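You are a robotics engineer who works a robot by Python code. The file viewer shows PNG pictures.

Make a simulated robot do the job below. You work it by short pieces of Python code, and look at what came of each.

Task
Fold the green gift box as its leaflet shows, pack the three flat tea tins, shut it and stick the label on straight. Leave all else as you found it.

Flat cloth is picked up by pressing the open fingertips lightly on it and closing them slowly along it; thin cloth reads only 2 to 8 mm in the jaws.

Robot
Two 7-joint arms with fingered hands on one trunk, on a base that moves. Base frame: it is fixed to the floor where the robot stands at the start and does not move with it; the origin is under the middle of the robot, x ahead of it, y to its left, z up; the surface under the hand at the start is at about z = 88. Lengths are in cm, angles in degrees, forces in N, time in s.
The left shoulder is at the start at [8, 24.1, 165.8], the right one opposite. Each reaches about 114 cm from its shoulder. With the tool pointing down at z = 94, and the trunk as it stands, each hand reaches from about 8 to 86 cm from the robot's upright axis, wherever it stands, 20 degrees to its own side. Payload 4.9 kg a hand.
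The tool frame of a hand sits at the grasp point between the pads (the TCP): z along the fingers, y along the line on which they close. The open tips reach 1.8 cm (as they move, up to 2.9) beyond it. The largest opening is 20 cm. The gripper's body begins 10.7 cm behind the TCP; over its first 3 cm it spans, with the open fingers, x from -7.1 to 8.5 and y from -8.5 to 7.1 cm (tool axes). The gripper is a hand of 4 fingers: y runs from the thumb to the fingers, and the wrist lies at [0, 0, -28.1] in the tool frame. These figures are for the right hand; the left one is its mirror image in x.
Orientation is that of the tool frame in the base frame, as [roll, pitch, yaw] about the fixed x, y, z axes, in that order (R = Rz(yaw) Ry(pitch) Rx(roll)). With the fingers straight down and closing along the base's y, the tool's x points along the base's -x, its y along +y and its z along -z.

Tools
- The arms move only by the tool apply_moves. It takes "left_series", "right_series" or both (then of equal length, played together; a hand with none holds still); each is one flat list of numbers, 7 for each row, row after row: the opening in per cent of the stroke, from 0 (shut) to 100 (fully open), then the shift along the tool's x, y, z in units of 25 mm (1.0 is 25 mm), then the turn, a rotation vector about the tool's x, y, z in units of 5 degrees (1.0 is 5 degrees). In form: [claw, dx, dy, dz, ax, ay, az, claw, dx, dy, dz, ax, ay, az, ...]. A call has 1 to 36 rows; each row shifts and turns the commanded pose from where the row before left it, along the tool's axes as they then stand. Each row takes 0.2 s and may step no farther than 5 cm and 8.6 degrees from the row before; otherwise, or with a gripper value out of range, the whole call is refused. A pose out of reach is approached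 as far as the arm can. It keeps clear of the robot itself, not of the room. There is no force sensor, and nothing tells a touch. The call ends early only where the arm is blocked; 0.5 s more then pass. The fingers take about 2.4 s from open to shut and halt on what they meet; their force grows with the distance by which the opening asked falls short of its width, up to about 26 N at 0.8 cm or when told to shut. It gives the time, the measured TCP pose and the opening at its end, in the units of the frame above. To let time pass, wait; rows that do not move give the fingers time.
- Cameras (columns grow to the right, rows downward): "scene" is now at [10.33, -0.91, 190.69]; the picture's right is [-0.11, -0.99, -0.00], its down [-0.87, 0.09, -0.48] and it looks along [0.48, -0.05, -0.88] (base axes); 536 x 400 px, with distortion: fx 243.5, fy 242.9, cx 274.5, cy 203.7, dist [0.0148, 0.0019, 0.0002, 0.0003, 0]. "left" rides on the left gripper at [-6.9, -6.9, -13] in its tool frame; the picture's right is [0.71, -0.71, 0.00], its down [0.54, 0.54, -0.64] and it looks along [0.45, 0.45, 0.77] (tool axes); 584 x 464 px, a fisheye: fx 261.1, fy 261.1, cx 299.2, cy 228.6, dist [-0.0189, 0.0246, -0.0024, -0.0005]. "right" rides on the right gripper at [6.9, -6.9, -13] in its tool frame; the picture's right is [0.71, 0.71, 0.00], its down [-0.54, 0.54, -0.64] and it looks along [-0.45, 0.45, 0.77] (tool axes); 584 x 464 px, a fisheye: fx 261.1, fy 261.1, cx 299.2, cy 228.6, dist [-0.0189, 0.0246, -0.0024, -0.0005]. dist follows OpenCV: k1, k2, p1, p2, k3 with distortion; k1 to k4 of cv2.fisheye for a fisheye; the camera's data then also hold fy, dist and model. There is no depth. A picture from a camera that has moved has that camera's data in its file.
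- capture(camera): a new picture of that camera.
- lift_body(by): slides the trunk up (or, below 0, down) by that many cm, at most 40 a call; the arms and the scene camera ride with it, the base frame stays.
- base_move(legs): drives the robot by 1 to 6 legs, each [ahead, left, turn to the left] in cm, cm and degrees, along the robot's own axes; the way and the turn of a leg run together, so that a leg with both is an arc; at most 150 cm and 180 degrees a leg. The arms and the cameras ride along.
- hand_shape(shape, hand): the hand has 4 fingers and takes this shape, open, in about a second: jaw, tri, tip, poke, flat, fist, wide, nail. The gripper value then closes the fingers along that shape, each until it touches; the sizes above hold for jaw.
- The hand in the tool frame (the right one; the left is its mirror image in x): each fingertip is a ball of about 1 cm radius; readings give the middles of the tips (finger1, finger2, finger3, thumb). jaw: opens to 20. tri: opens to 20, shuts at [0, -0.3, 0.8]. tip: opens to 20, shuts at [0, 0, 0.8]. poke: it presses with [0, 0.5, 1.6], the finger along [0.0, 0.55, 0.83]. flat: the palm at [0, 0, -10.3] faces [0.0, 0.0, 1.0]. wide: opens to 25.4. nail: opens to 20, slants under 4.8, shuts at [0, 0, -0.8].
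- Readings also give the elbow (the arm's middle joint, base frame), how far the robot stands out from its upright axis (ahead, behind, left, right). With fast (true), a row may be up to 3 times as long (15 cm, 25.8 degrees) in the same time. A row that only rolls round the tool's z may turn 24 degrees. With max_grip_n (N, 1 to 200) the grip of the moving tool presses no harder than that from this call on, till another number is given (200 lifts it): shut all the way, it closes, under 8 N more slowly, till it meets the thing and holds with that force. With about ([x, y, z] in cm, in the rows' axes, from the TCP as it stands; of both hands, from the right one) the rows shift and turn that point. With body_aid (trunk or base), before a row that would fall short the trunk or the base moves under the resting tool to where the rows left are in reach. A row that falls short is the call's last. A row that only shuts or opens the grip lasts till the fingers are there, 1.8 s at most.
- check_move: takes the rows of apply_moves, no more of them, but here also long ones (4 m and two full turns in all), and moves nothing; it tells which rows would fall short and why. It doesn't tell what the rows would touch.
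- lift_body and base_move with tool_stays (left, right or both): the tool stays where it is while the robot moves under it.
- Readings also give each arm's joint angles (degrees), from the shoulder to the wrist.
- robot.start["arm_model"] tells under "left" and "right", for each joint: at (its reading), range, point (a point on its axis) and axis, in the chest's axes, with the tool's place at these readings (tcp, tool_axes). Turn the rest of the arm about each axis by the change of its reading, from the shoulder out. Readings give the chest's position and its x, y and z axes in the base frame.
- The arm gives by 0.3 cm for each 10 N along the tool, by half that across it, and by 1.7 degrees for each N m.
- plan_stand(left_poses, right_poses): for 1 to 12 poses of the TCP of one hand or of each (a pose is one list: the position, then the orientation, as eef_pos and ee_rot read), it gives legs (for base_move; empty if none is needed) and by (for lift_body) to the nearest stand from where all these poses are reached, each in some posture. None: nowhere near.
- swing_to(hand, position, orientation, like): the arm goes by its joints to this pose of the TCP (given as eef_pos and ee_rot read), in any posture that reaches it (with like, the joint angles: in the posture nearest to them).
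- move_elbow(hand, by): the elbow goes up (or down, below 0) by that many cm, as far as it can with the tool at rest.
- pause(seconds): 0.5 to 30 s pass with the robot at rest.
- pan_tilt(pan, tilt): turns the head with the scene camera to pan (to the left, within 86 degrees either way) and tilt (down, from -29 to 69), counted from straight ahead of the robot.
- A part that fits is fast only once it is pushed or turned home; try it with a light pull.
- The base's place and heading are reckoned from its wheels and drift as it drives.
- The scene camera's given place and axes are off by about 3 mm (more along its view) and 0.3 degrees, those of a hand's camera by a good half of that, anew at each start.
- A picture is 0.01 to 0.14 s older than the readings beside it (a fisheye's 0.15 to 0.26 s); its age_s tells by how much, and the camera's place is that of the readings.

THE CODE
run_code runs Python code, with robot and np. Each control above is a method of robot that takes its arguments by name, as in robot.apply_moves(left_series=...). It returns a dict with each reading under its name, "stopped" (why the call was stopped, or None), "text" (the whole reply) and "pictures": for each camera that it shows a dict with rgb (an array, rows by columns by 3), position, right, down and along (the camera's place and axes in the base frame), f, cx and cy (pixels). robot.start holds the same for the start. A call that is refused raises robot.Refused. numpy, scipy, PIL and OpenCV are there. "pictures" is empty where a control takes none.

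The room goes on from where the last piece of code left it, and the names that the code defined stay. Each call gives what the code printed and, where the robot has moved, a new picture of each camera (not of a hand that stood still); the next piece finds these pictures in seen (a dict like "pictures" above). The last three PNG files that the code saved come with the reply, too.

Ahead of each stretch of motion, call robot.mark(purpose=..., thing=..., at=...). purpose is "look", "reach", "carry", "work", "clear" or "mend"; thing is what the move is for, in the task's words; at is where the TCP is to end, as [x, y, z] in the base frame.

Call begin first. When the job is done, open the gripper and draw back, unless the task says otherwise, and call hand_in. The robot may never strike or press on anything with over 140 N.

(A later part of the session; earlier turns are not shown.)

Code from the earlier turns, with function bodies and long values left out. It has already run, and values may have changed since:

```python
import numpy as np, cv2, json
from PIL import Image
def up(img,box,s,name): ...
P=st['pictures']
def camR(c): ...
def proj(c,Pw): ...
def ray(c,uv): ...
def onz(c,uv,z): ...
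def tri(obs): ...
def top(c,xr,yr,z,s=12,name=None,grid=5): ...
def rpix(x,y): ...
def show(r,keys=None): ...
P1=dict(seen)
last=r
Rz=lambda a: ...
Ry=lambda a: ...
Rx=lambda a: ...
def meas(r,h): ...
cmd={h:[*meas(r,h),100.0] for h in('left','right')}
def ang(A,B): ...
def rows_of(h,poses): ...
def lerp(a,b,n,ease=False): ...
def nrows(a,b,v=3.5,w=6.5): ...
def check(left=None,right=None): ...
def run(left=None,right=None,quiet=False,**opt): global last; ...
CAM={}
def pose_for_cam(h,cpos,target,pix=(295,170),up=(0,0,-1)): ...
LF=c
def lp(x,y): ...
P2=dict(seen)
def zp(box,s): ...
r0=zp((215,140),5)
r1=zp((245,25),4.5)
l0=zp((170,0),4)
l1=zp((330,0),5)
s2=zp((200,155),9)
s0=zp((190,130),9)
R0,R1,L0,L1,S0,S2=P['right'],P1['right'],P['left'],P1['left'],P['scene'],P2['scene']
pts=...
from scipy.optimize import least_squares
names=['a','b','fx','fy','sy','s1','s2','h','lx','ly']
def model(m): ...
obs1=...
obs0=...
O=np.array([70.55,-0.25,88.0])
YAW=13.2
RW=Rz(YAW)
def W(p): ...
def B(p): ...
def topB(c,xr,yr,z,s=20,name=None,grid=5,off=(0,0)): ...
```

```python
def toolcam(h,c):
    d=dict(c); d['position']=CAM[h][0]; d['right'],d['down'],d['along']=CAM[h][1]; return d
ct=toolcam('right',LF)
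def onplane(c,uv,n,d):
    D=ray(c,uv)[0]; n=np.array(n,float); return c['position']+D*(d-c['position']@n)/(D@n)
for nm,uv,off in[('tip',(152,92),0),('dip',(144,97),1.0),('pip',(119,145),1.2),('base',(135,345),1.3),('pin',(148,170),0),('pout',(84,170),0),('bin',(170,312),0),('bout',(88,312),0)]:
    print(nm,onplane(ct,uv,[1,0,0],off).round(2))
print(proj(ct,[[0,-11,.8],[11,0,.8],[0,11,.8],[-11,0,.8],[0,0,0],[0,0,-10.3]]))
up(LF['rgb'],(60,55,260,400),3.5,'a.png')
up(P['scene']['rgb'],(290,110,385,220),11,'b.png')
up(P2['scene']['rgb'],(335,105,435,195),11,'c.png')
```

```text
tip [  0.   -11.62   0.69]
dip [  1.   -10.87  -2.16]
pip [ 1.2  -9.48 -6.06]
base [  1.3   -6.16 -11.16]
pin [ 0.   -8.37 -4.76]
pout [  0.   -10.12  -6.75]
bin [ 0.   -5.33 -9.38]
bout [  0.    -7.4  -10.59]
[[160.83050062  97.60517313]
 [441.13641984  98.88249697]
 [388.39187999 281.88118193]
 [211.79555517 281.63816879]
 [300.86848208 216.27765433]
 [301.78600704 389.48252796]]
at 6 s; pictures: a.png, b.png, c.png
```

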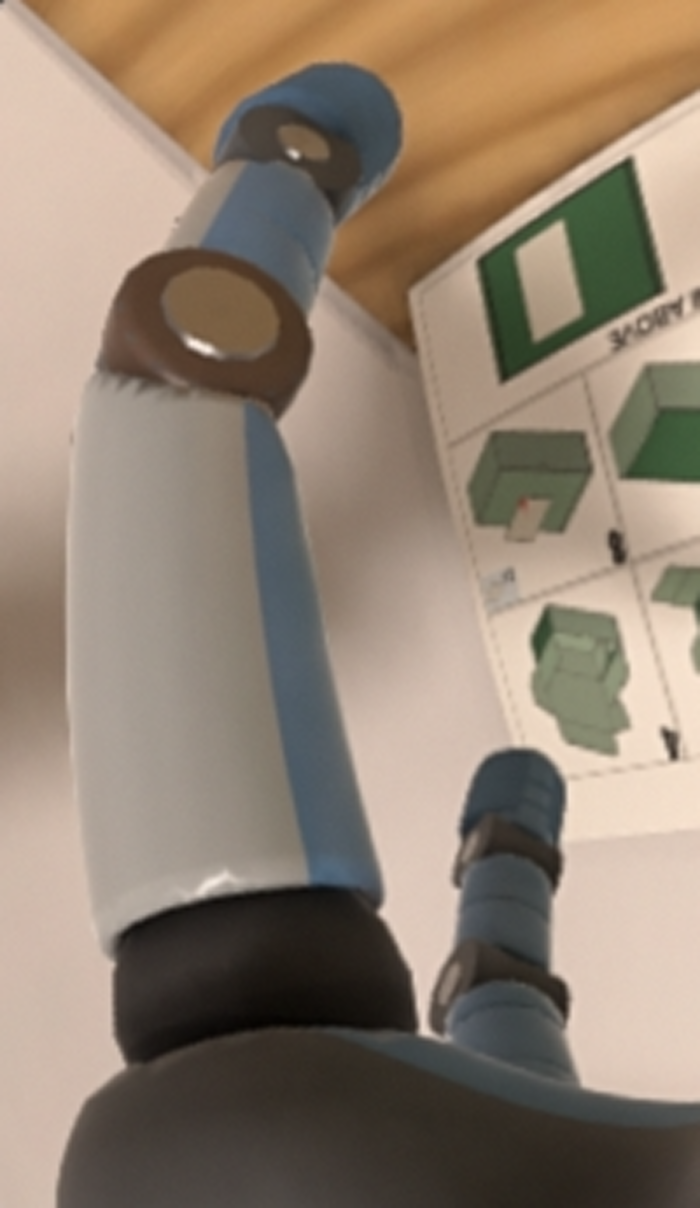

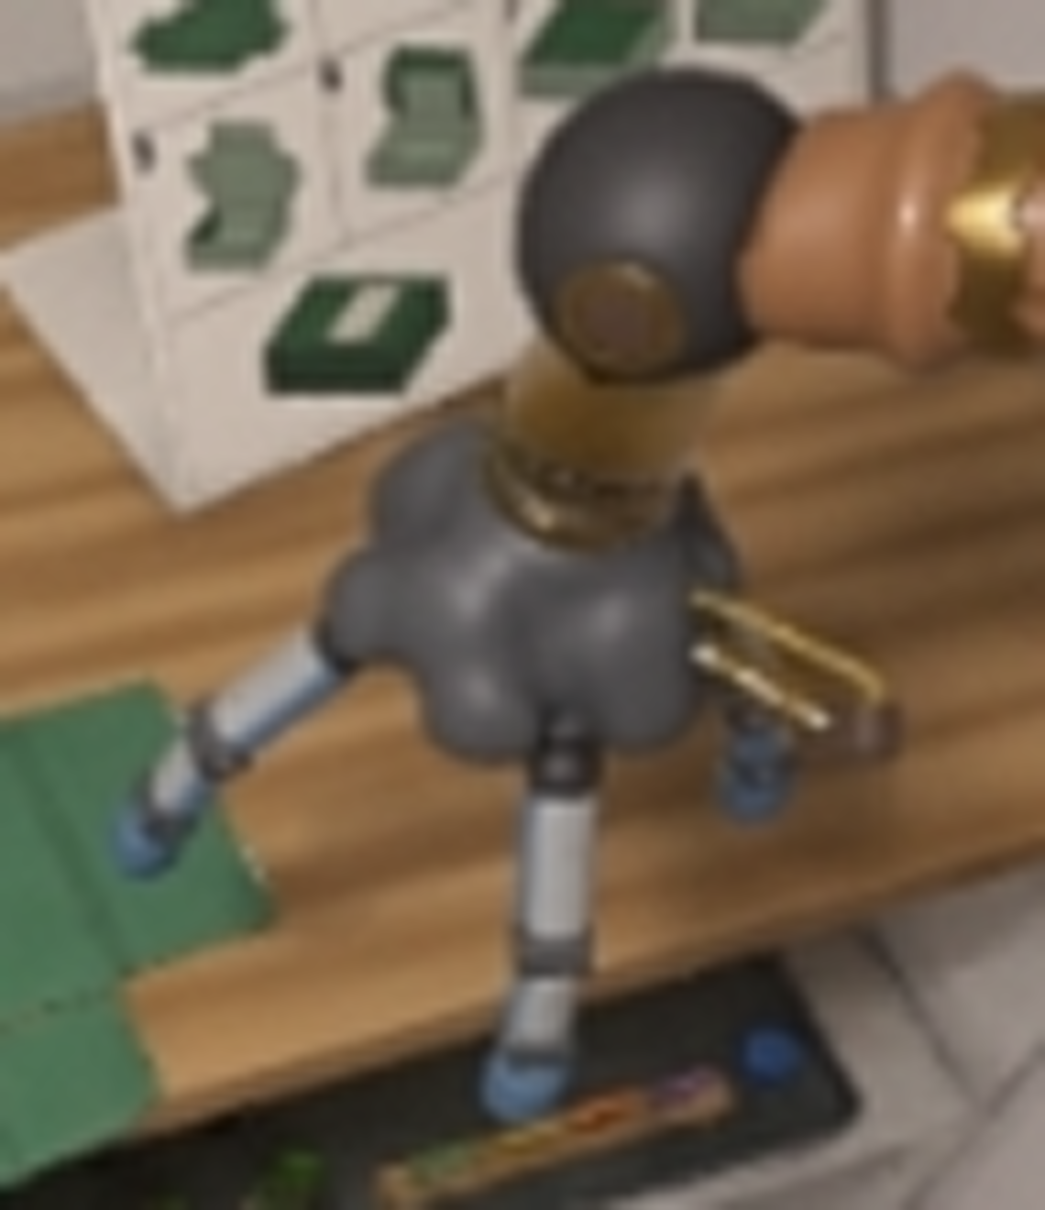

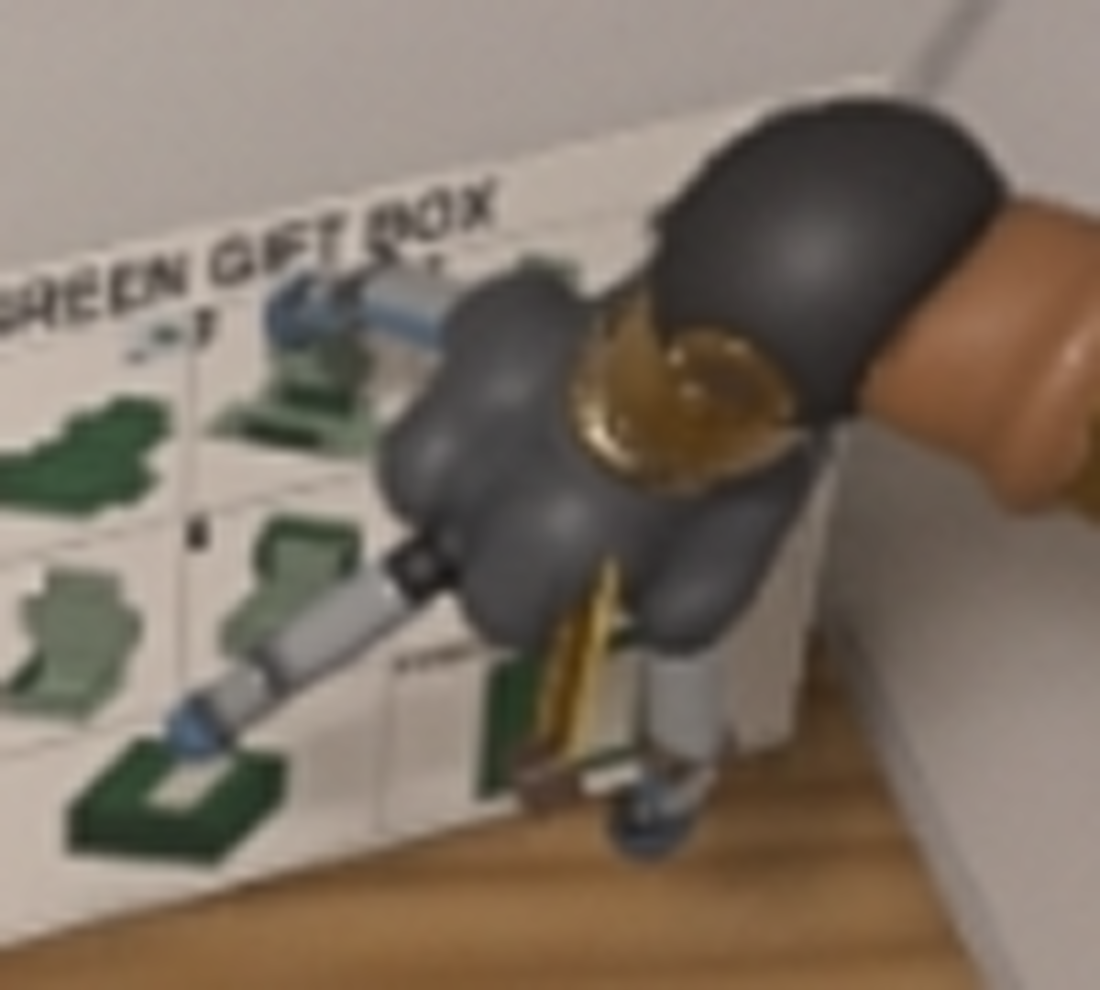

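```python
src = r'''
import numpy as np, cv2
from scipy.spatial.transform import Rotation as Rot
def rotm(axis,deg): 
    a=np.array(axis,float); return Rot.from_rotvec(a/np.linalg.norm(a)*np.radians(deg)).as_matrix()
def mir(poly): return [(x,-y) for x,y in poly]
def mirx(poly): return [(-x,y) for x,y in poly]
ear=[(7.95,11.65),(7.95,18.9),(13.2,18.9),(14.4,16.4),(14.65,11.65)]
side=[(-7.75,11.9),(7.75,11.9),(7.75,19.35),(-7.75,19.35)]
rim=[(-7.4,19.35),(7.4,19.35),(7.4,20.0),(-7.4,20.0)]
inner=[(-7.4,20.0),(7.4,20.0),(7.03,27.05),(-7.03,27.05)]
dust=[(15.1,10.8),(15.7,12.7),(17.1,14.4),(19.0,15.9),(21.4,17.2),(26.8,17.2),(29.1,10.8)]
# name:(parent, polygon, hinge point, hinge axis)
PAN={'base':(None,[(-7.6,-11.9),(7.6,-11.9),(7.6,11.9),(-7.6,11.9)],None,None),
'front':('base',[(-7.6,-11.65),(-15,-11.65),(-15,11.65),(-7.6,11.65)],(-7.6,0),(0,1,0)),
'back':('base',[(7.6,-11.65),(14.85,-11.65),(14.85,11.65),(7.6,11.65)],(7.6,0),(0,-1,0)),
'lid':('back',[(14.85,-10.8),(29.85,-10.8),(29.85,10.8),(14.85,10.8)],(14.85,0),(0,-1,0)),
'tuck':('lid',[(29.85,-10.3),(35,-10.3),(36.5,-8.8),(36.5,8.8),(35,10.3),(29.85,10.3)],(29.85,0),(0,-1,0)),
'dustL':('lid',dust,(0,10.8),(1,0,0)),'dustR':('lid',mir(dust),(0,-10.8),(-1,0,0)),
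'earBL':('back',ear,(0,11.65),(1,0,0)),'earBR':('back',mir(ear),(0,-11.65),(-1,0,0)),
'earFL':('front',mirx(ear),(0,11.65),(1,0,0)),'earFR':('front',mir(mirx(ear)),(0,-11.65),(-1,0,0)),
'sideL':('base',side,(0,11.9),(1,0,0)),'sideR':('base',mir(side),(0,-11.9),(-1,0,0)),
'rimL':('sideL',rim,(0,19.35),(1,0,0)),'rimR':('sideR',mir(rim),(0,-19.35),(-1,0,0)),
'inL':('rimL',inner,(0,20.0),(1,0,0)),'inR':('rimR',mir(inner),(0,-20.0),(-1,0,0))}
def box_T(s):
    T={}
    R=rotm((0,0,1),s.get('yaw',0))@rotm((0,1,0),s.get('pitch',0))@rotm((1,0,0),s.get('roll',0))
    T['base']=(R,np.array([s.get('x',0),s.get('y',0),s.get('z',0)+0.08]))
    for k,(par,poly,hp,ax) in PAN.items():
        if par is None: continue
        Rp,tp=T[par]; Rh=rotm(ax,s.get(k,0)); h=np.array([*hp,0.])
        T[k]=(Rp@Rh,Rp@(h-Rh@h)+tp)
    return T
def box_pt(s,k,xy,off=0,T=None):
    R,t=(T or box_T(s))[k]; return R@np.array([xy[0],xy[1],off])+t
def box_polys(s):
    T=box_T(s); return {k:np.array([[x,y,0] for x,y in PAN[k][1]])@T[k][0].T+T[k][1] for k in PAN}
def finger(r):
    # joints (radial,z) for tip radius r in shape jaw
    d=(r-5.9); k=d/5.1
    tipz=1.9-1.1*k*k
    return np.array([[5.8,-10.9],[5.8+3.35*k,-4.7-1.0*k*k],[5.85+4.7*k,-0.8-1.1*k*k],[r,tipz]])
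def hand_spheres(h,g):
    r=1+10*g/100.; f=finger(r); S=[]
    for ux,uy in((1,0),(0,1),(-1,0),(0,-1)):
        for i,(ra,rb) in enumerate(((1.25,1.15),(1.1,1.0),(1.0,1.0))):
            for t in np.linspace(0,1,6 if i==0 else 4):
                q=f[i]*(1-t)+f[i+1]*t; S.append([ux*q[0],uy*q[0],q[1],ra*(1-t)+rb*t])
    for a in np.arange(0,360,45):
        S.append([4.6*np.cos(np.radians(a)),4.6*np.sin(np.radians(a)),-13.2,2.8])
    S.append([0,0,-13.5,3.2])
    for z in(-17,-20,-23): S.append([0,0,z,4.0])
    S.append([0,0,-28.1,5.5])
    sx=1 if h=='right' else -1
    S.append([6.9*sx,-6.9,-13.8,1.8]); S.append([5*sx,-5,-14.5,1.5])
    return np.array(S)
def hand_pts(h,pose):
    S=hand_spheres(h,pose[2]); return S[:,:3]@pose[1].T+pose[0],S[:,3]
def poly_dist(Q,poly):
    poly=np.array(poly,float); q=Q[:,:2]; dmin=np.full(len(q),1e9); sg=[]
    for i in range(len(poly)):
        a,b=poly[i],poly[(i+1)%len(poly)]; e=b-a; t=np.clip((q-a)@e/(e@e),0,1)
        dmin=np.minimum(dmin,np.linalg.norm(q-a-t[:,None]*e,axis=1)); sg.append(e[0]*(q-a)[:,1]-e[1]*(q-a)[:,0])
    sg=np.array(sg); ins=(sg>=0).all(0)|(sg<=0).all(0); dmin[ins]=0
    return np.hypot(dmin,Q[:,2])
def edgeX(y): return -12.65+0.033*y
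def clear(h,pose,s,lim=1.5):
    C,r=hand_pts(h,pose); T=box_T(s); out={}
    for k in PAN:
        Q=(C-T[k][1])@T[k][0]; d=poly_dist(Q,PAN[k][1])-r-0.08; i=d.argmin()
        if d[i]<lim: out[k]=(round(float(d[i]),2),int(i))
    dx=np.maximum(edgeX(C[:,1])-C[:,0],0); dz=np.maximum(C[:,2],0); d=np.hypot(dx,dz)-r; i=d.argmin()
    if d[i]<lim: out['table']=(round(float(d[i]),2),int(i))
    return out
def hh(pl,pr):
    A,ra=hand_pts('left',pl); Bq,rb=hand_pts('right',pr)
    return round(float((np.linalg.norm(A[:,None]-Bq[None],axis=2)-ra[:,None]-rb[None]).min()),1)
def ori(h,az,el,roll=0):
    # tool z points to azimuth az (0=+X,90=+Y), el degrees below level; roll 0: camera on top, +90: camera to the right of the pointing direction
    a=np.array([np.cos(np.radians(az))*np.cos(np.radians(el)),np.sin(np.radians(az))*np.cos(np.radians(el)),-np.sin(np.radians(el))])
    rgt=np.array([np.sin(np.radians(az)),-np.cos(np.radians(az)),0]); upv=np.cross(rgt,a)
    c=upv*np.cos(np.radians(roll))+rgt*np.sin(np.radians(roll))
    ct=np.array([1 if h=='right' else -1,-1,0])/np.sqrt(2); zt=np.array([0,0,1.])
    return np.stack([c,np.cross(a,c),a],1)@np.stack([ct,np.cross(zt,ct),zt],1).T
def views(s,hands,name,sc=9):
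    ims=[]
    for (ia,sa,ib,sb,ra,rb) in((1,-1,0,-1,(-45,45),(-40,40)),(1,-1,2,-1,(-45,45),(-8,42)),(0,1,2,-1,(-40,40),(-8,42))):
        im=np.full((int((rb[1]-rb[0])*sc),int((ra[1]-ra[0])*sc),3),255,np.uint8)
        def px(p): return (int((ra[1]-p[ia])*sc) if sa<0 else int((p[ia]-ra[0])*sc),int((rb[1]-p[ib])*sc))
        cv2.line(im,px([edgeX(45),45,0]),px([edgeX(-45) if ia==1 else 40,-45,0]),(150,100,50),2)
        for h,pose in hands:
            C,r=hand_pts(h,pose)
            for c,rr in zip(C,r): cv2.circle(im,px(c),int(rr*sc),(0,0,255) if h=='left' else (255,0,0),1)
        for k,p in box_polys(s).items(): cv2.polylines(im,[np.array([px(q) for q in p])],True,(0,140,0),2)
        ims.append(im)
    out=np.full((max(ims[0].shape[0],2*ims[1].shape[0]),2*ims[0].shape[1],3),255,np.uint8); w=ims[0].shape[1]
    out[:ims[0].shape[0],:w]=ims[0]; hh_=ims[1].shape[0]; out[:hh_,w:]=ims[1]; out[hh_:2*hh_,w:w+ims[2].shape[1]]=ims[2]
    cv2.imwrite(name,out[...,::-1])
'''
open('mdl.py','w').write(src); exec(src)
def toW(pose): return (W(pose[0]),RW@pose[1],pose[2])
def toB(pose): return [B(pose[0]),RW.T@pose[1],pose[2]]
def curB(h): return toB(cmd[h])
def measB(h,r=None):
    r=r or last; p,R=meas(r,h); return toB((p,R,r[h+'_finger_gap']*5))
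def tipsB(h,r=None):
    r=r or last; p,R,_=measB(h,r); return (np.array(r[h+'_fingertips'])@R.T+p).round(2)
def unori(h,R):
    a=R[:,2]; az=np.degrees(np.arctan2(a[1],a[0])); el=-np.degrees(np.arcsin(a[2]))
    c=R@(np.array([1 if h=='right' else -1,-1,0])/np.sqrt(2)); rgt=np.array([np.sin(np.radians(az)),-np.cos(np.radians(az)),0]); upv=np.cross(rgt,a)
    return np.round([az,el,np.degrees(np.arctan2(c@rgt,c@upv))],1)
# scene camera rotation correction from the blank's features
Mfit={'Rflap front':(-7.03,-27.05),'Rflap back':(7.03,-27.05),'Lflap front':(-7.03,27.05),'Lflap back':(7.03,27.05),'base BR':(7.7,-11.75),'base BL':(7.7,11.75),'base FR':(-7.7,-11.75),'base FL':(-7.7,11.75),'lidflap R':(26.8,-17.2),'lidflap L':(26.8,17.2),'notch':(-13.95,0)}
def fixS(c,x):
    d=dict(c); Rm=Rot.from_rotvec(np.radians(x[:3])).as_matrix()@camR(c); d['right'],d['down'],d['along']=Rm
    d['position']=c['position']+np.array(x[3:6])@camR(c); return d
ob=[o for o in obs1 if o[0] is S2]
f=least_squares(lambda x:np.r_[np.concatenate([proj(fixS(S2,x),W([*Mfit[k],0.15]))-uv for c,uv,k in ob]),x[:3]/0.3*0.3,x[3:]/np.array([.3,.3,.6])*0.3],np.zeros(6))
SX=f.x; print(SX.round(2),f.fun.round(1))
for h in cmd: print(h,curB(h)[0].round(1),unori(h,curB(h)[1]))
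print('robot',B([17.85,-7.45,88]))
# shelf
print('shelf',tri([(P['scene'],(0,52)),(P['scene'],(1,52))])[1])
def plane_of(c,uv1,uv2):
    n=np.cross(ray(c,uv1)[0],ray(c,uv2)[0]); return n,n@c['position']
n1,d1=plane_of(P['scene'],(0,52),(300,1)); n2,d2=plane_of(P1['scene'],(0,62),(500,26))
print('shelf edge',B(np.linalg.solve(np.array([n1,n2,RW[:,1]]),[d1,d2,RW[:,1]@O])))
```

```text
[ 0.25 -0.38 -0.14  0.08 -0.11 -0.18] [ 0.1 -0.2  0.2 -0.  -0.5 -0.4  0.5  0.4  0.5 -0.  -0.3 -0.2  0.2 -0.
 -0.5 -0.2 -0.2  0.3  0.1  0.3  0.1  0.1  0.3 -0.4 -0.1  0.1 -0.1 -0.1]
left [10.4 31.3 20.8] [ 178.8   89.9 -135. ]
right [ 14.6 -45.4  26.5] [ -21.5   64.8 -178.9]
robot [-52.95173445   5.02432275   0.        ]
shelf [0.0, 0.0]
shelf edge [2.34697593e+01 1.58505989e-15 6.70210030e+01]
at 6 s; pictures: none, as the robot has not moved
```

```python
from scipy.interpolate import PchipInterpolator, CubicSpline
from scipy.spatial.transform import RotationSpline
def PB(h,p,az,el,roll,g=0): return [np.array(p,float),ori(h,az,el,roll),g]
def spline(keys,v=3.6,w=6.8,n=None,dg=None,ease=True):
    # smooth path through key poses (blank frame), first key = start
    d=[max(np.linalg.norm(b[0]-a[0])/v,ang(a[1],b[1])/w,(abs(b[2]-a[2])/dg if dg else 0),0.05) for a,b in zip(keys,keys[1:])]
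    t=np.r_[0,np.cumsum(d)]
    fp=PchipInterpolator(t,np.array([k[0] for k in keys])); fg=PchipInterpolator(t,[k[2] for k in keys])
    q=Rot.from_matrix([k[1] for k in keys]).as_quat()
    for i in range(1,len(q)):
        if q[i]@q[i-1]<0: q[i]*=-1
    fq=PchipInterpolator(t,q)
    N=n or int(np.ceil(t[-1]*(1.1 if ease else 1)))
    while True:
        u=np.arange(1,N+1)/N
        if ease: u=0.65*u+0.35*(3*u*u-2*u**3)
        out=[[fp(x),Rot.from_quat(fq(x)).as_matrix(),float(fg(x))] for x in u*t[-1]]
        allp=[keys[0]]+out
        if all(np.linalg.norm(b[0]-a[0])<4.8 and ang(a[1],b[1])<8.3 for a,b in zip(allp,allp[1:])): return out
        N+=1
def plan(h,keys,**k): return spline([curB(h)]+list(keys),**k)
def both(lk,rk,**k):
    n=max(len(plan('left',lk,**k)),len(plan('right',rk,**k)))
    return plan('left',lk,n=n,**k),plan('right',rk,n=n,**k)
def go(left=None,right=None,**o):
    r=run(left=[toW(p) for p in left] if left else None,right=[toW(p) for p in right] if right else None,quiet=True,**o)
    state(r); return r
def state(r):
    print('t',r['time_s'],'stopped',r['stopped'],'chest z',r['chest position'][2])
    for h in('left','right'):
        m=measB(h,r); c=curB(h)
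        print(h,m[0].round(2),unori(h,m[1]),'gap',r[h+'_finger_gap'],'err',(m[0]-c[0]).round(2),round(ang(m[1],c[1]),1),'elbow',B(r[h+'_elbow']).round(0),'q',r[h+'_joint angles'])
def chk(left=None,right=None):
    def thin(s):
        if not s: return None
        k=int(np.ceil(len(s)/36)); s=s[::-1][::k][::-1]; return [toW(p) for p in s]
    print(check(thin(left),thin(right)))
def worst(h,path,s,lim=1.0):
    o={}
    for i,p in enumerate(path):
        for k,(d,j) in clear(h,p,s(i) if callable(s) else s,lim).items():
            if k not in o or d<o[k][0]: o[k]=(d,j,i)
    return o
DZ=20
Lpre=PB('left',[15.5,26,4+DZ],-92,24,-90); Rpre=PB('right',[-19,0,-3.5+DZ],48,5,0)
pl,pr=both([Lpre],[PB('right',[-6,-28,24],15,45,75,40),Rpre])
print(len(pl),[unori('right',p[1]) for p in pr[::4]])
chk(pl,pr)
for rl in(90,180):
    pr2=plan('right',[PB('right',[-19,0,-3.5+DZ],48,5,rl)]); print(rl,len(pr2)); chk(None,pr2)
s=dict(z=5.2,pitch=8.1)
views(s,[('left',PB('left',[15.5,9,2.1],-92,22,-90)),('right',PB('right',[-14.5,5,5.6],48,5,90))],'a.png')
print(clear('left',PB('left',[15.5,9,2.1],-92,22,-90),s))
```

```text
40 [array([-19.8,  63.8, 178.2]), array([-11.4,  59.3, 162.5]), array([ -1.4,  54.9, 140.9]), array([  7.7,  51.8, 117.1]), array([13.3, 49.6, 96. ]), array([15.1, 46.7, 80.1]), array([15.2, 41.5, 67.9]), array([19. , 31.5, 51.7]), array([27.9, 19.4, 32.3]), array([39.6,  9.6, 12.6])]
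right hand would fall short: row 13, 14, 15, 16, 17, 18, 19, 20 (row 13: joint 1, 3 at its end (1 is at the shoulder); short by 2.3 cm and 5.0 degrees; another posture of the arm reaches the last pose; with body_aid the robot looks for a place from which the rows are in reach)
left fingertips at the last pose, as now bent (base frame): [[86.6, 32.6, 104.6], [71.4, 29.6, 104.6], [72.6, 23.4, 118.8], [87.8, 26.4, 118.8]]
right fingertips at the last pose, as now bent (base frame): [[59.3, -7.0, 112.2], [58.7, -8.2, 96.9], [45.2, -0.7, 96.8], [45.7, 0.5, 112.3]]
90 25
right hand would fall short: row 11, 12, 13, 14, 15, 16, 17, 18, 19, 20, 22 (row 11: joint 1, 3 at its end (1 is at the shoulder); short by 0.6 cm and 2.0 degrees; another posture of the arm reaches the last pose; with body_aid the robot looks for a place from which the rows are in reach)
right fingertips at the last pose, as now bent (base frame): [[58.6, -8.2, 96.9], [45.1, -0.7, 96.8], [45.8, 0.4, 112.2], [59.3, -7.0, 112.3]]
180 18
right hand would fall short: row 10, 11, 12, 13, 14, 15, 16, 17, 18 (row 10: joint 1, 3 at its end (1 is at the shoulder); short by 1.6 cm and 3.0 degrees; another posture of the arm reaches the last pose; with body_aid the robot looks for a place from which the rows are in reach)
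right fingertips at the last pose, as now bent (base frame): [[45.2, -0.8, 96.8], [45.8, 0.4, 112.2], [59.3, -7.0, 112.2], [58.8, -8.2, 96.8]]
{'back': (-1.03, 11), 'lid': (-1.01, 11), 'dustL': (-0.96, 33), 'earBL': (-0.45, 19), 'table': (-0.02, 59)}
at 6 s; pictures: scene, a.png
```

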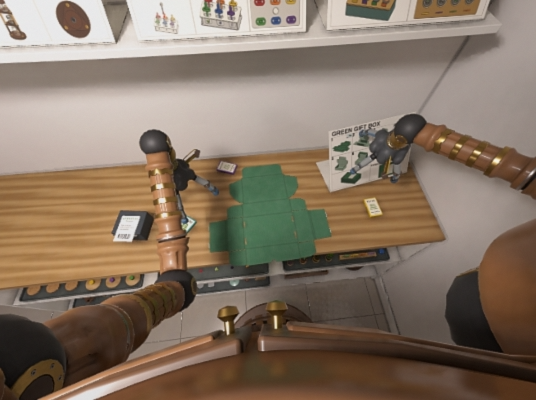

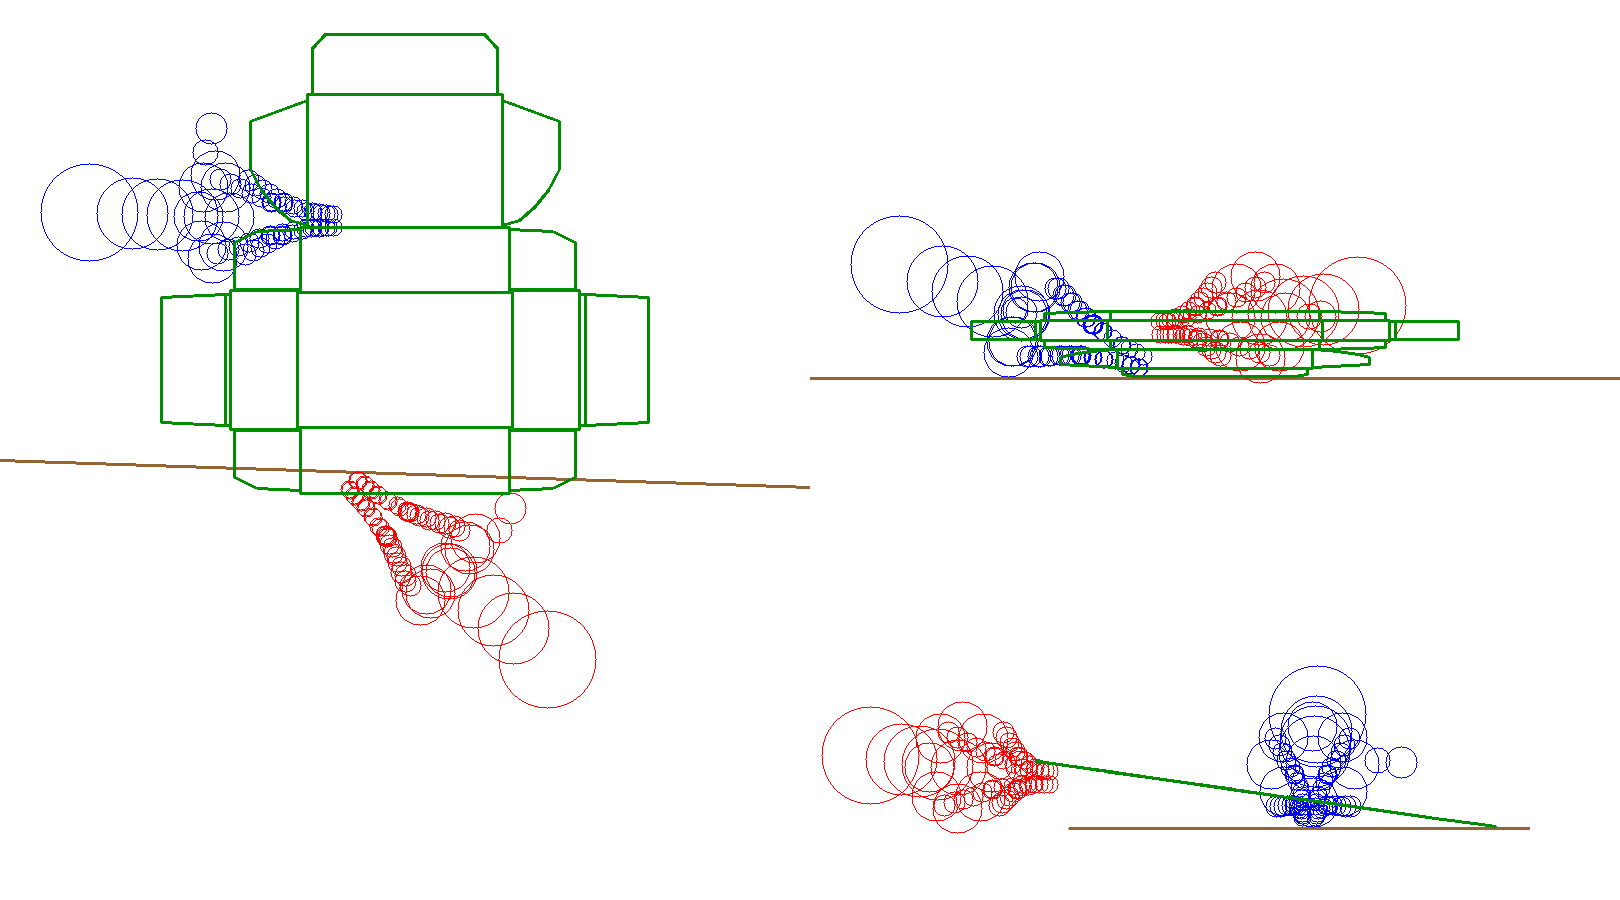

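```python
AM=robot.start['arm_model']
def fk(h,q,full=False):
    m=AM[h]; R=np.eye(3); t=np.zeros(3); pts=[]; axs=[]
    for i in range(7):
        p=np.array(m['point'][i]); a=np.array(m['axis'][i]); pts.append(R@p+t); axs.append(R@a)
        Ri=rotm(a,q[i]-m['at'][i]); t=R@(p-Ri@p)+t; R=R@Ri
    tcp=R@np.array(m['tcp'])+t; Rt=R@np.array(m['tool_axes']).T
    return (tcp,Rt,np.array(pts),np.array(axs)) if full else (tcp,Rt)
def chest(r=None,dz=0):
    r=r or last; return np.array(r['chest position'])+[0,0,dz],np.array(r['chest axes']).T
cp,cR=chest()
for h in cmd:
    p,R=fk(h,last[h+'_joint angles']); print(h,(cR@p+cp).round(2),last[h+'_eef_pos'],ang(cR@R,meas(last,h)[1]))
def ik(h,pose,q0,dz=0,center=0.0,it=60):
    cp,cR=chest(None,dz); pw,Rw,_=toW(pose); p=cR.T@(pw-cp); R=cR.T@Rw
    rg=np.array(AM[h]['range']); q=np.array(q0,float); mid=rg.mean(1); hw=(rg[:,1]-rg[:,0])/2
    for i in range(it):
        t,Rt,pts,axs=fk(h,q,True)
        e=np.r_[(p-t)/30,Rot.from_matrix(R@Rt.T).as_rotvec()]
        J=np.r_[np.cross(axs,t-pts).T/30,axs.T]
        Jp=J.T@np.linalg.inv(J@J.T+1e-4*np.eye(6))
        dq=np.degrees(Jp@e)
        if center and i<it-8: 
            u=(q-mid)/hw; dq+=(np.eye(7)-np.linalg.pinv(J)@J)@(-center*u**5*20)
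        dq*=min(1,15/max(1e-9,abs(dq).max())); q=np.clip(q+dq,rg[:,0],rg[:,1])
        if not center and np.linalg.norm(e)<1e-4: break
    t,Rt,pts,axs=fk(h,q,True)
    return q,np.linalg.norm(p-t)+ang(R,Rt)/3,B(pts@cR.T+cp),np.minimum(q-rg[:,0],rg[:,1]-q).min()
def sols(h,pose,dz=0,n=14):
    rg=np.array(AM[h]['range']); out=[]; rs=np.random.RandomState(0)
    for i in range(n):
        q,e,pts,mg=ik(h,pose,rs.uniform(rg[:,0],rg[:,1])*0.7,dz,1.0,70)
        if e<0.3 and not any(abs(q-o[0]).max()<15 for o in out): out.append((q,pts[3],mg))
    for q,el,mg in sorted(out,key=lambda o:-o[2])[:5]: print('   ',q.round(0),'elbow',el.round(0),'margin',round(mg))
for nm,h,po in[('Rlift0','right',PB('right',[-15,5,-2],48,5,0)),('Rlift90','right',PB('right',[-15,5,-2],48,5,90)),('Rhold0','right',PB('right',[-3,-7,2],65,40,0)),('Rhold90','right',PB('right',[-3,-7,2],65,40,90)),('Lwedge','left',PB('left',[15.5,9,2.1],-92,22,-90)),('Lwedge0','left',PB('left',[15.5,9,2.1],-92,22,0))]:
    print(nm); sols(h,po,-20)
```

```text
left [ 72.93  32.67 109.08] [73.34, 32.66, 108.75] 0.19030567164917472
right [ 94.54 -41.15 115.14] [94.84, -41.08, 114.68] 0.4204371169534653
Rlift0
    [ 12. -39.  -8. 105.  96. -55.  20.] elbow [-70. -13.  21.] margin 27
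    [-73. -42.  13. 105.  35.  23. 112.] elbow [-53. -45.  22.] margin 24
    [ -84.  -44.   15.  105. -126.  -29.  -82.] elbow [-48. -47.  23.] margin 22
    [  13.  -39.   -8.  105.  -85.   55. -160.] elbow [-70. -12.  21.] margin 12
Rlift90
    [-21. -38.   1. 105. -62.  33. -79.] elbow [-68. -27.  20.] margin 28
    [ -5. -38.  -3. 105. -75.  43. -73.] elbow [-70. -21.  20.] margin 28
    [  6. -39.  -6. 105.  99. -51. 109.] elbow [-70. -15.  20.] margin 27
    [ -85.  -44.   15.  105. -126.  -29.    8.] elbow [-48. -48.  23.] margin 22
Rhold0
    [ -63.  -29.   51.  119. -120.   66.  -98.] elbow [-52. -38.  17.] margin 28
    [-49. -22.  44. 119.  57. -74.  77.] elbow [-53. -32.  15.] margin 28
    [   9.  -14.    2.  119. -131.   90. -115.] elbow [-52. -18.  13.] margin 25
    [ 16. -14.  -4. 119.  48. -91.  64.] elbow [-52. -17.  13.] margin 24
    [  84.   58. -129.  119.   64.  -31.  106.] elbow [-40. -55.  32.] margin 18
Rhold90
    [ -21.  -16.   26.  119. -127.   83.  -20.] elbow [-53. -24.  14.] margin 28
    [ -60.  -27.   50.  119. -120.   68.   -9.] elbow [-52. -36.  17.] margin 28
    [ 11. -14.   0. 119.  48. -90. 155.] elbow [-52. -18.  13.] margin 17
    [ 48. -16. -29. 119.  42. -98. 147.] elbow [-50. -11.  14.] margin 17
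    [ -43.   77.  139.  119.  -34. -105.   62.] elbow [-12.   7.  44.] margin 8
Lwedge
    [ 47.  37. -75.  67. -74.  71. -48.] elbow [-22.  46.  23.] margin 44
    [ 38.  28. -52.  67. -90.  81. -46.] elbow [-24.  40.  20.] margin 34
    [ 29.  24. -34.  67.  81. -87. 133.] elbow [-25.  37.  18.] margin 28
    [ 15.  22. -13.  67.  73. -93. 132.] elbow [-25.  33.  18.] margin 22
    [ -26.   68.  124.   67.  -42. -110.   76.] elbow [-7. 13. 39.] margin 5
Lwedge0
    [ 41.  30. -58.  67.  94. -79.  44.] elbow [-24.  42.  20.] margin 36
    [  46.   35.  -71.   67.  -77.   72. -137.] elbow [-23.  45.  22.] margin 35
    [ 20.  22. -20.  67.  75. -91.  43.] elbow [-25.  34.  18.] margin 24
    [  6.  21.   1.  67.  67. -97.  41.] elbow [-25.  31.  18.] margin 18
    [ -27.   67.  123.   67.  -41. -110.  -14.] elbow [-7. 13. 39.] margin 5
at 6 s; pictures: none, as the robot has not moved
```

```python
Rpre=PB('right',[-19,1,-3.5+DZ],48,3,0)
qg,e,pts,mg=ik('right',Rpre,[0,-39,0,105,90,-45,25]); print(qg.round(0),e,mg)
q0=np.array(last['right_joint angles']); cp,cR=chest()
for t in np.linspace(0,1,9):
    p,R,pts,_=fk('right',q0+(qg-q0)*t,True); po=toB((cR@p+cp,cR@R,100)); C,rr=hand_pts('right',po)
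    print(po[0].round(0),unori('right',po[1]),'minz',(C[:,2]-rr).min().round(1),'maxX',(C[:,0]+rr).max().round(1),'elbow',B(cR@pts[3]+cp).round(0))
```

```text
[  2. -41.   0. 102. 108. -55.  12.] 2.6053335032315537e-08 24.88721124987908
[ 14. -45.  27.] [ -21.7   64.7 -178.9] minz 22.0 maxX 24.8 elbow [-33. -60.  63.]
[ 20. -24.  30.] [  27.8   59.1 -127.7] minz 22.9 maxX 30.3 elbow [-28. -53.  54.]
[21. -7. 36.] [ 53.6  43.5 -98.2] minz 27.6 maxX 31.2 elbow [-26. -44.  46.]
[19.  5. 41.] [ 65.3  26.  -79.5] minz 31.1 maxX 29.5 elbow [-27. -35.  40.]
[15. 11. 43.] [ 69.4  10.  -63.3] minz 31.3 maxX 26.5 elbow [-32. -26.  36.]
[10. 14. 41.] [ 67.9  -2.  -46.5] minz 28.7 maxX 21.9 elbow [-41. -19.  33.]
[ 4. 13. 34.] [ 61.9  -7.6 -28.7] minz 23.0 maxX 14.5 elbow [-51. -15.  33.]
[-6.  9. 25.] [ 54.3  -5.7 -12.1] minz 15.2 maxX 3.1 elbow [-62. -15.  36.]
[-19.   1.  17.] [48.  3.  0.] minz 7.7 maxX -11.4 elbow [-72. -18.  41.]
at 6 s; pictures: none, as the robot has not moved
```

```python
def swing(h,pose,like):
    global last
    p,R,_=toW(pose)
    r=robot.swing_to(hand=h,position=[float(x) for x in p],orientation=[float(x) for x in Rot.from_matrix(R).as_euler('xyz',degrees=True)],like=[float(x) for x in like])
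    last=r; cmd[h][0],cmd[h][1]=(p,R) if not r['stopped'] else meas(r,h); state(r); return r
def lift(by,stay=None):
    global last
    r=robot.lift_body(by=by,**({'tool_stays':stay} if stay else {})); last=r
    for h in cmd:
        if stay not in(h,'both'): cmd[h][0]=cmd[h][0]+[0,0,by]
    state(r); return r
def mark(purpose,thing,p): robot.mark(purpose=purpose,thing=thing,at=[round(float(x),1) for x in W(p)])
mark('reach','green gift box: front wall',[-19,1,-3.5])
Rmid=PB('right',[-19,-8,20],42,10,0)
qg=ik('right',Rmid,qg)[0]
r=swing('right',Rmid,qg)
if not r['stopped']:
    Lpre=PB('left',[15.5,25,5.5+DZ],-92,24,-90)
    pl,pr=both([Lpre],[Rpre],dg=7.5)
    print(len(pl)); r=go(pl,pr)
    print(r['left_fingertips'],r['right_fingertips'])
```

```text
t 16.9 stopped None chest z 165.8
left [10.28 31.45 20.82] [ 88.8  90.  135. ] gap 19.99 err [-0.13  0.15 -0.02] 0.1 elbow [-29.  28.  36.] q [-4.8, 15.1, 10.3, 99.7, -3.0, -114.5, 83.6]
right [-18.93  -7.97  20.01] [42.1  9.9  0.2] gap 20.0 err [0.07 0.03 0.01] 0.2 elbow [-76. -19.  44.] q [0.9, -46.9, 9.5, 114.2, 102.0, -52.7, 24.8]
15
t 21.4 stopped None chest z 165.72
left [15.32 25.17 25.48] [-92.1  24.3 -90.1] gap 0.0 err [-0.18  0.17 -0.02] 0.3 elbow [-3. 23. 62.] q [-11.9, 71.7, 121.6, 68.1, -56.9, -115.6, 67.7]
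right [-19.01   1.11  16.44] [48.3  3.3  0.1] gap 0.0 err [-0.01  0.11 -0.06] 0.4 elbow [-72. -17.  41.] q [2.9, -41.6, 0.2, 103.0, 107.1, -55.9, 12.3]
[[-1.07, -0.09, 1.01], [-0.03, 1.11, 1.11], [1.11, -0.12, 1.01], [0.08, -1.35, 0.9]] [[1.02, -0.07, 1.12], [0.06, 1.19, 1.14], [-1.15, -0.01, 1.08], [-0.03, -1.3, 0.97]]
at 21 s; pictures: scene, right, left
```

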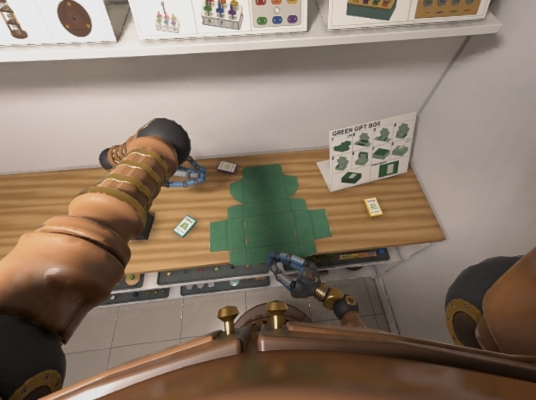

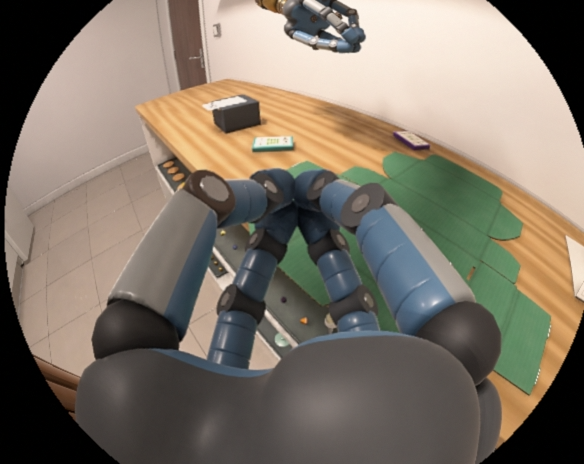

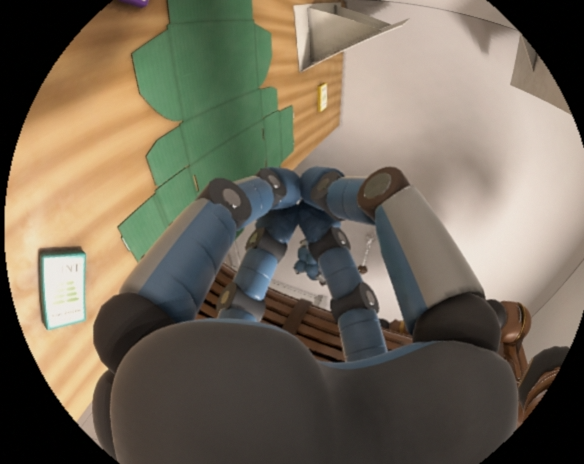

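```python
P3=dict(seen)
ct=toolcam('right',P3['right'])
for nm,uv,off in[('dip',(272,190),1.0),('pip',(210,187),1.2),('base',(133,340),1.3)]:
    print(nm,onplane(ct,uv,[1,0,0],off).round(2))
for nm,uv,off in[('dip',(316,187),-1.0),('pip',(364,205),-1.2)]:
    print('f1',nm,onplane(ct,uv,[0,1,0],off).round(2))
for nm,uv,off in[('dip',(336,242),1.0),('pip',(364,300),1.2)]:
    print('f2',nm,onplane(ct,uv,[1,0,0],off).round(2))
up(P3['right']['rgb'],(240,0,380,70),9,'a.png')
up(P3['right']['rgb'],(90,150,510,380),3.2,'b.png')
up(P3['scene']['rgb'],(255,235,365,325),10,'c.png')
```

```text
dip [ 1.   -3.09 -1.61]
pip [ 1.2  -5.99 -4.88]
base [  1.3   -6.23 -11.07]
f1 dip [ 2.18 -1.   -0.23]
f1 pip [ 4.62 -1.2  -4.65]
f2 dip [ 1.    1.94 -1.62]
f2 pip [ 1.2   3.56 -5.12]
at 21 s; pictures: a.png, b.png, c.png
```

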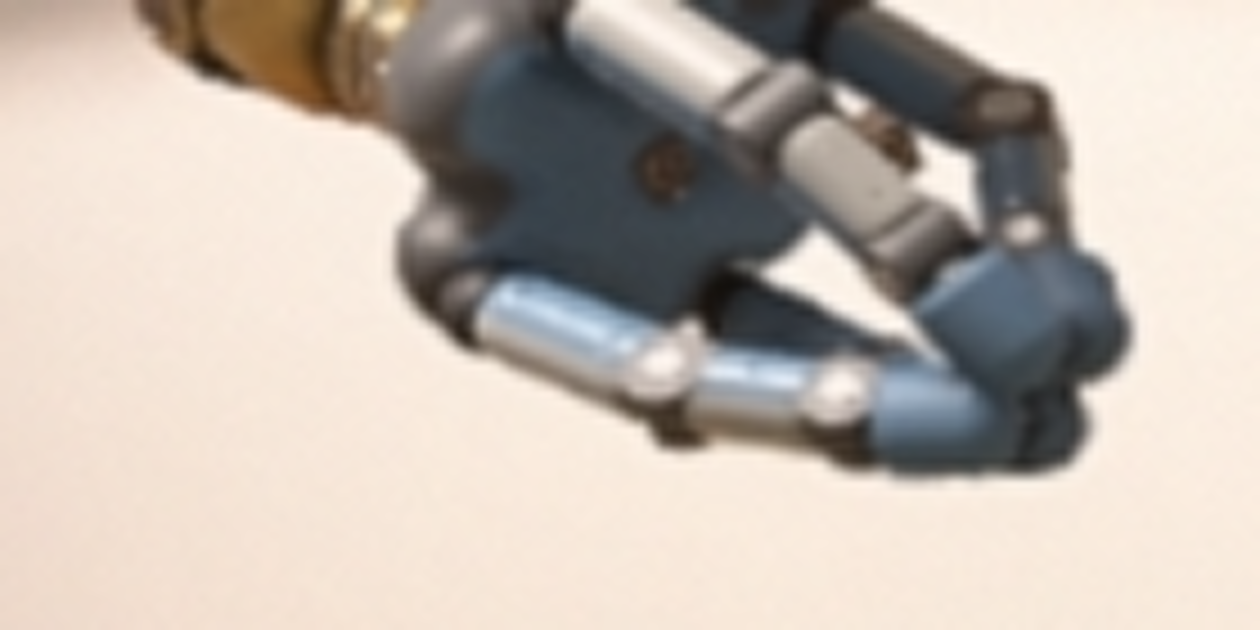

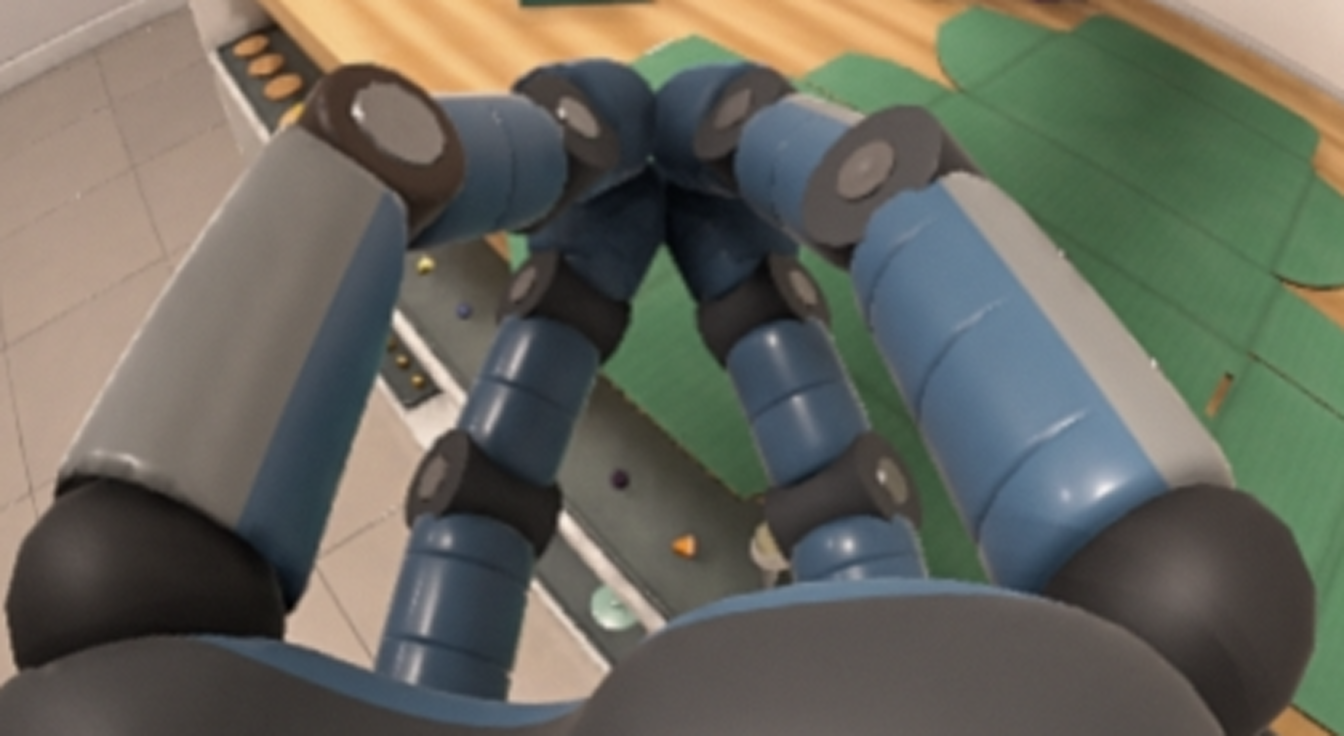

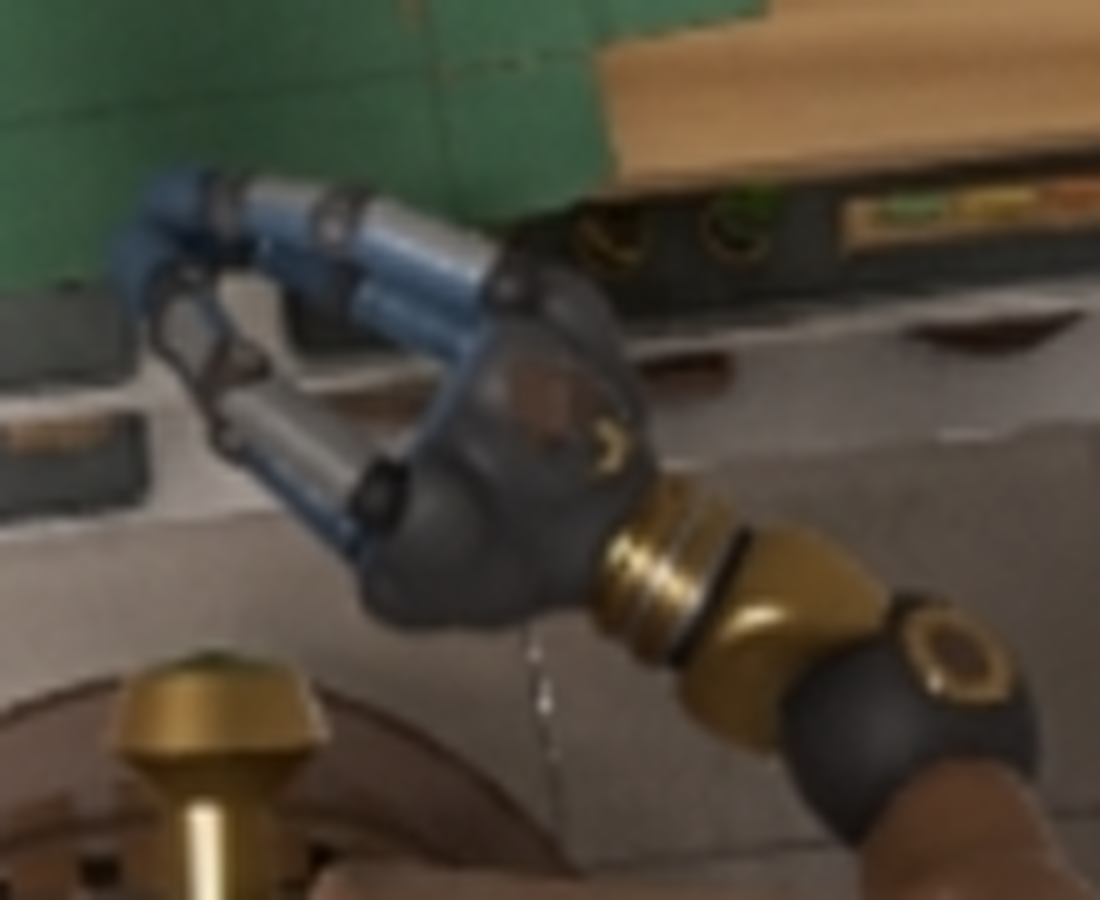

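```python
up(P3['right']['rgb'],(190,80,310,165),10,'a.png')
up(P1['left']['rgb'],(150,125,330,315),6,'b.png')
up(P2['scene']['rgb'],(100,195,210,255),11,'c.png')
```

```text
at 21 s; pictures: a.png, b.png, c.png
```

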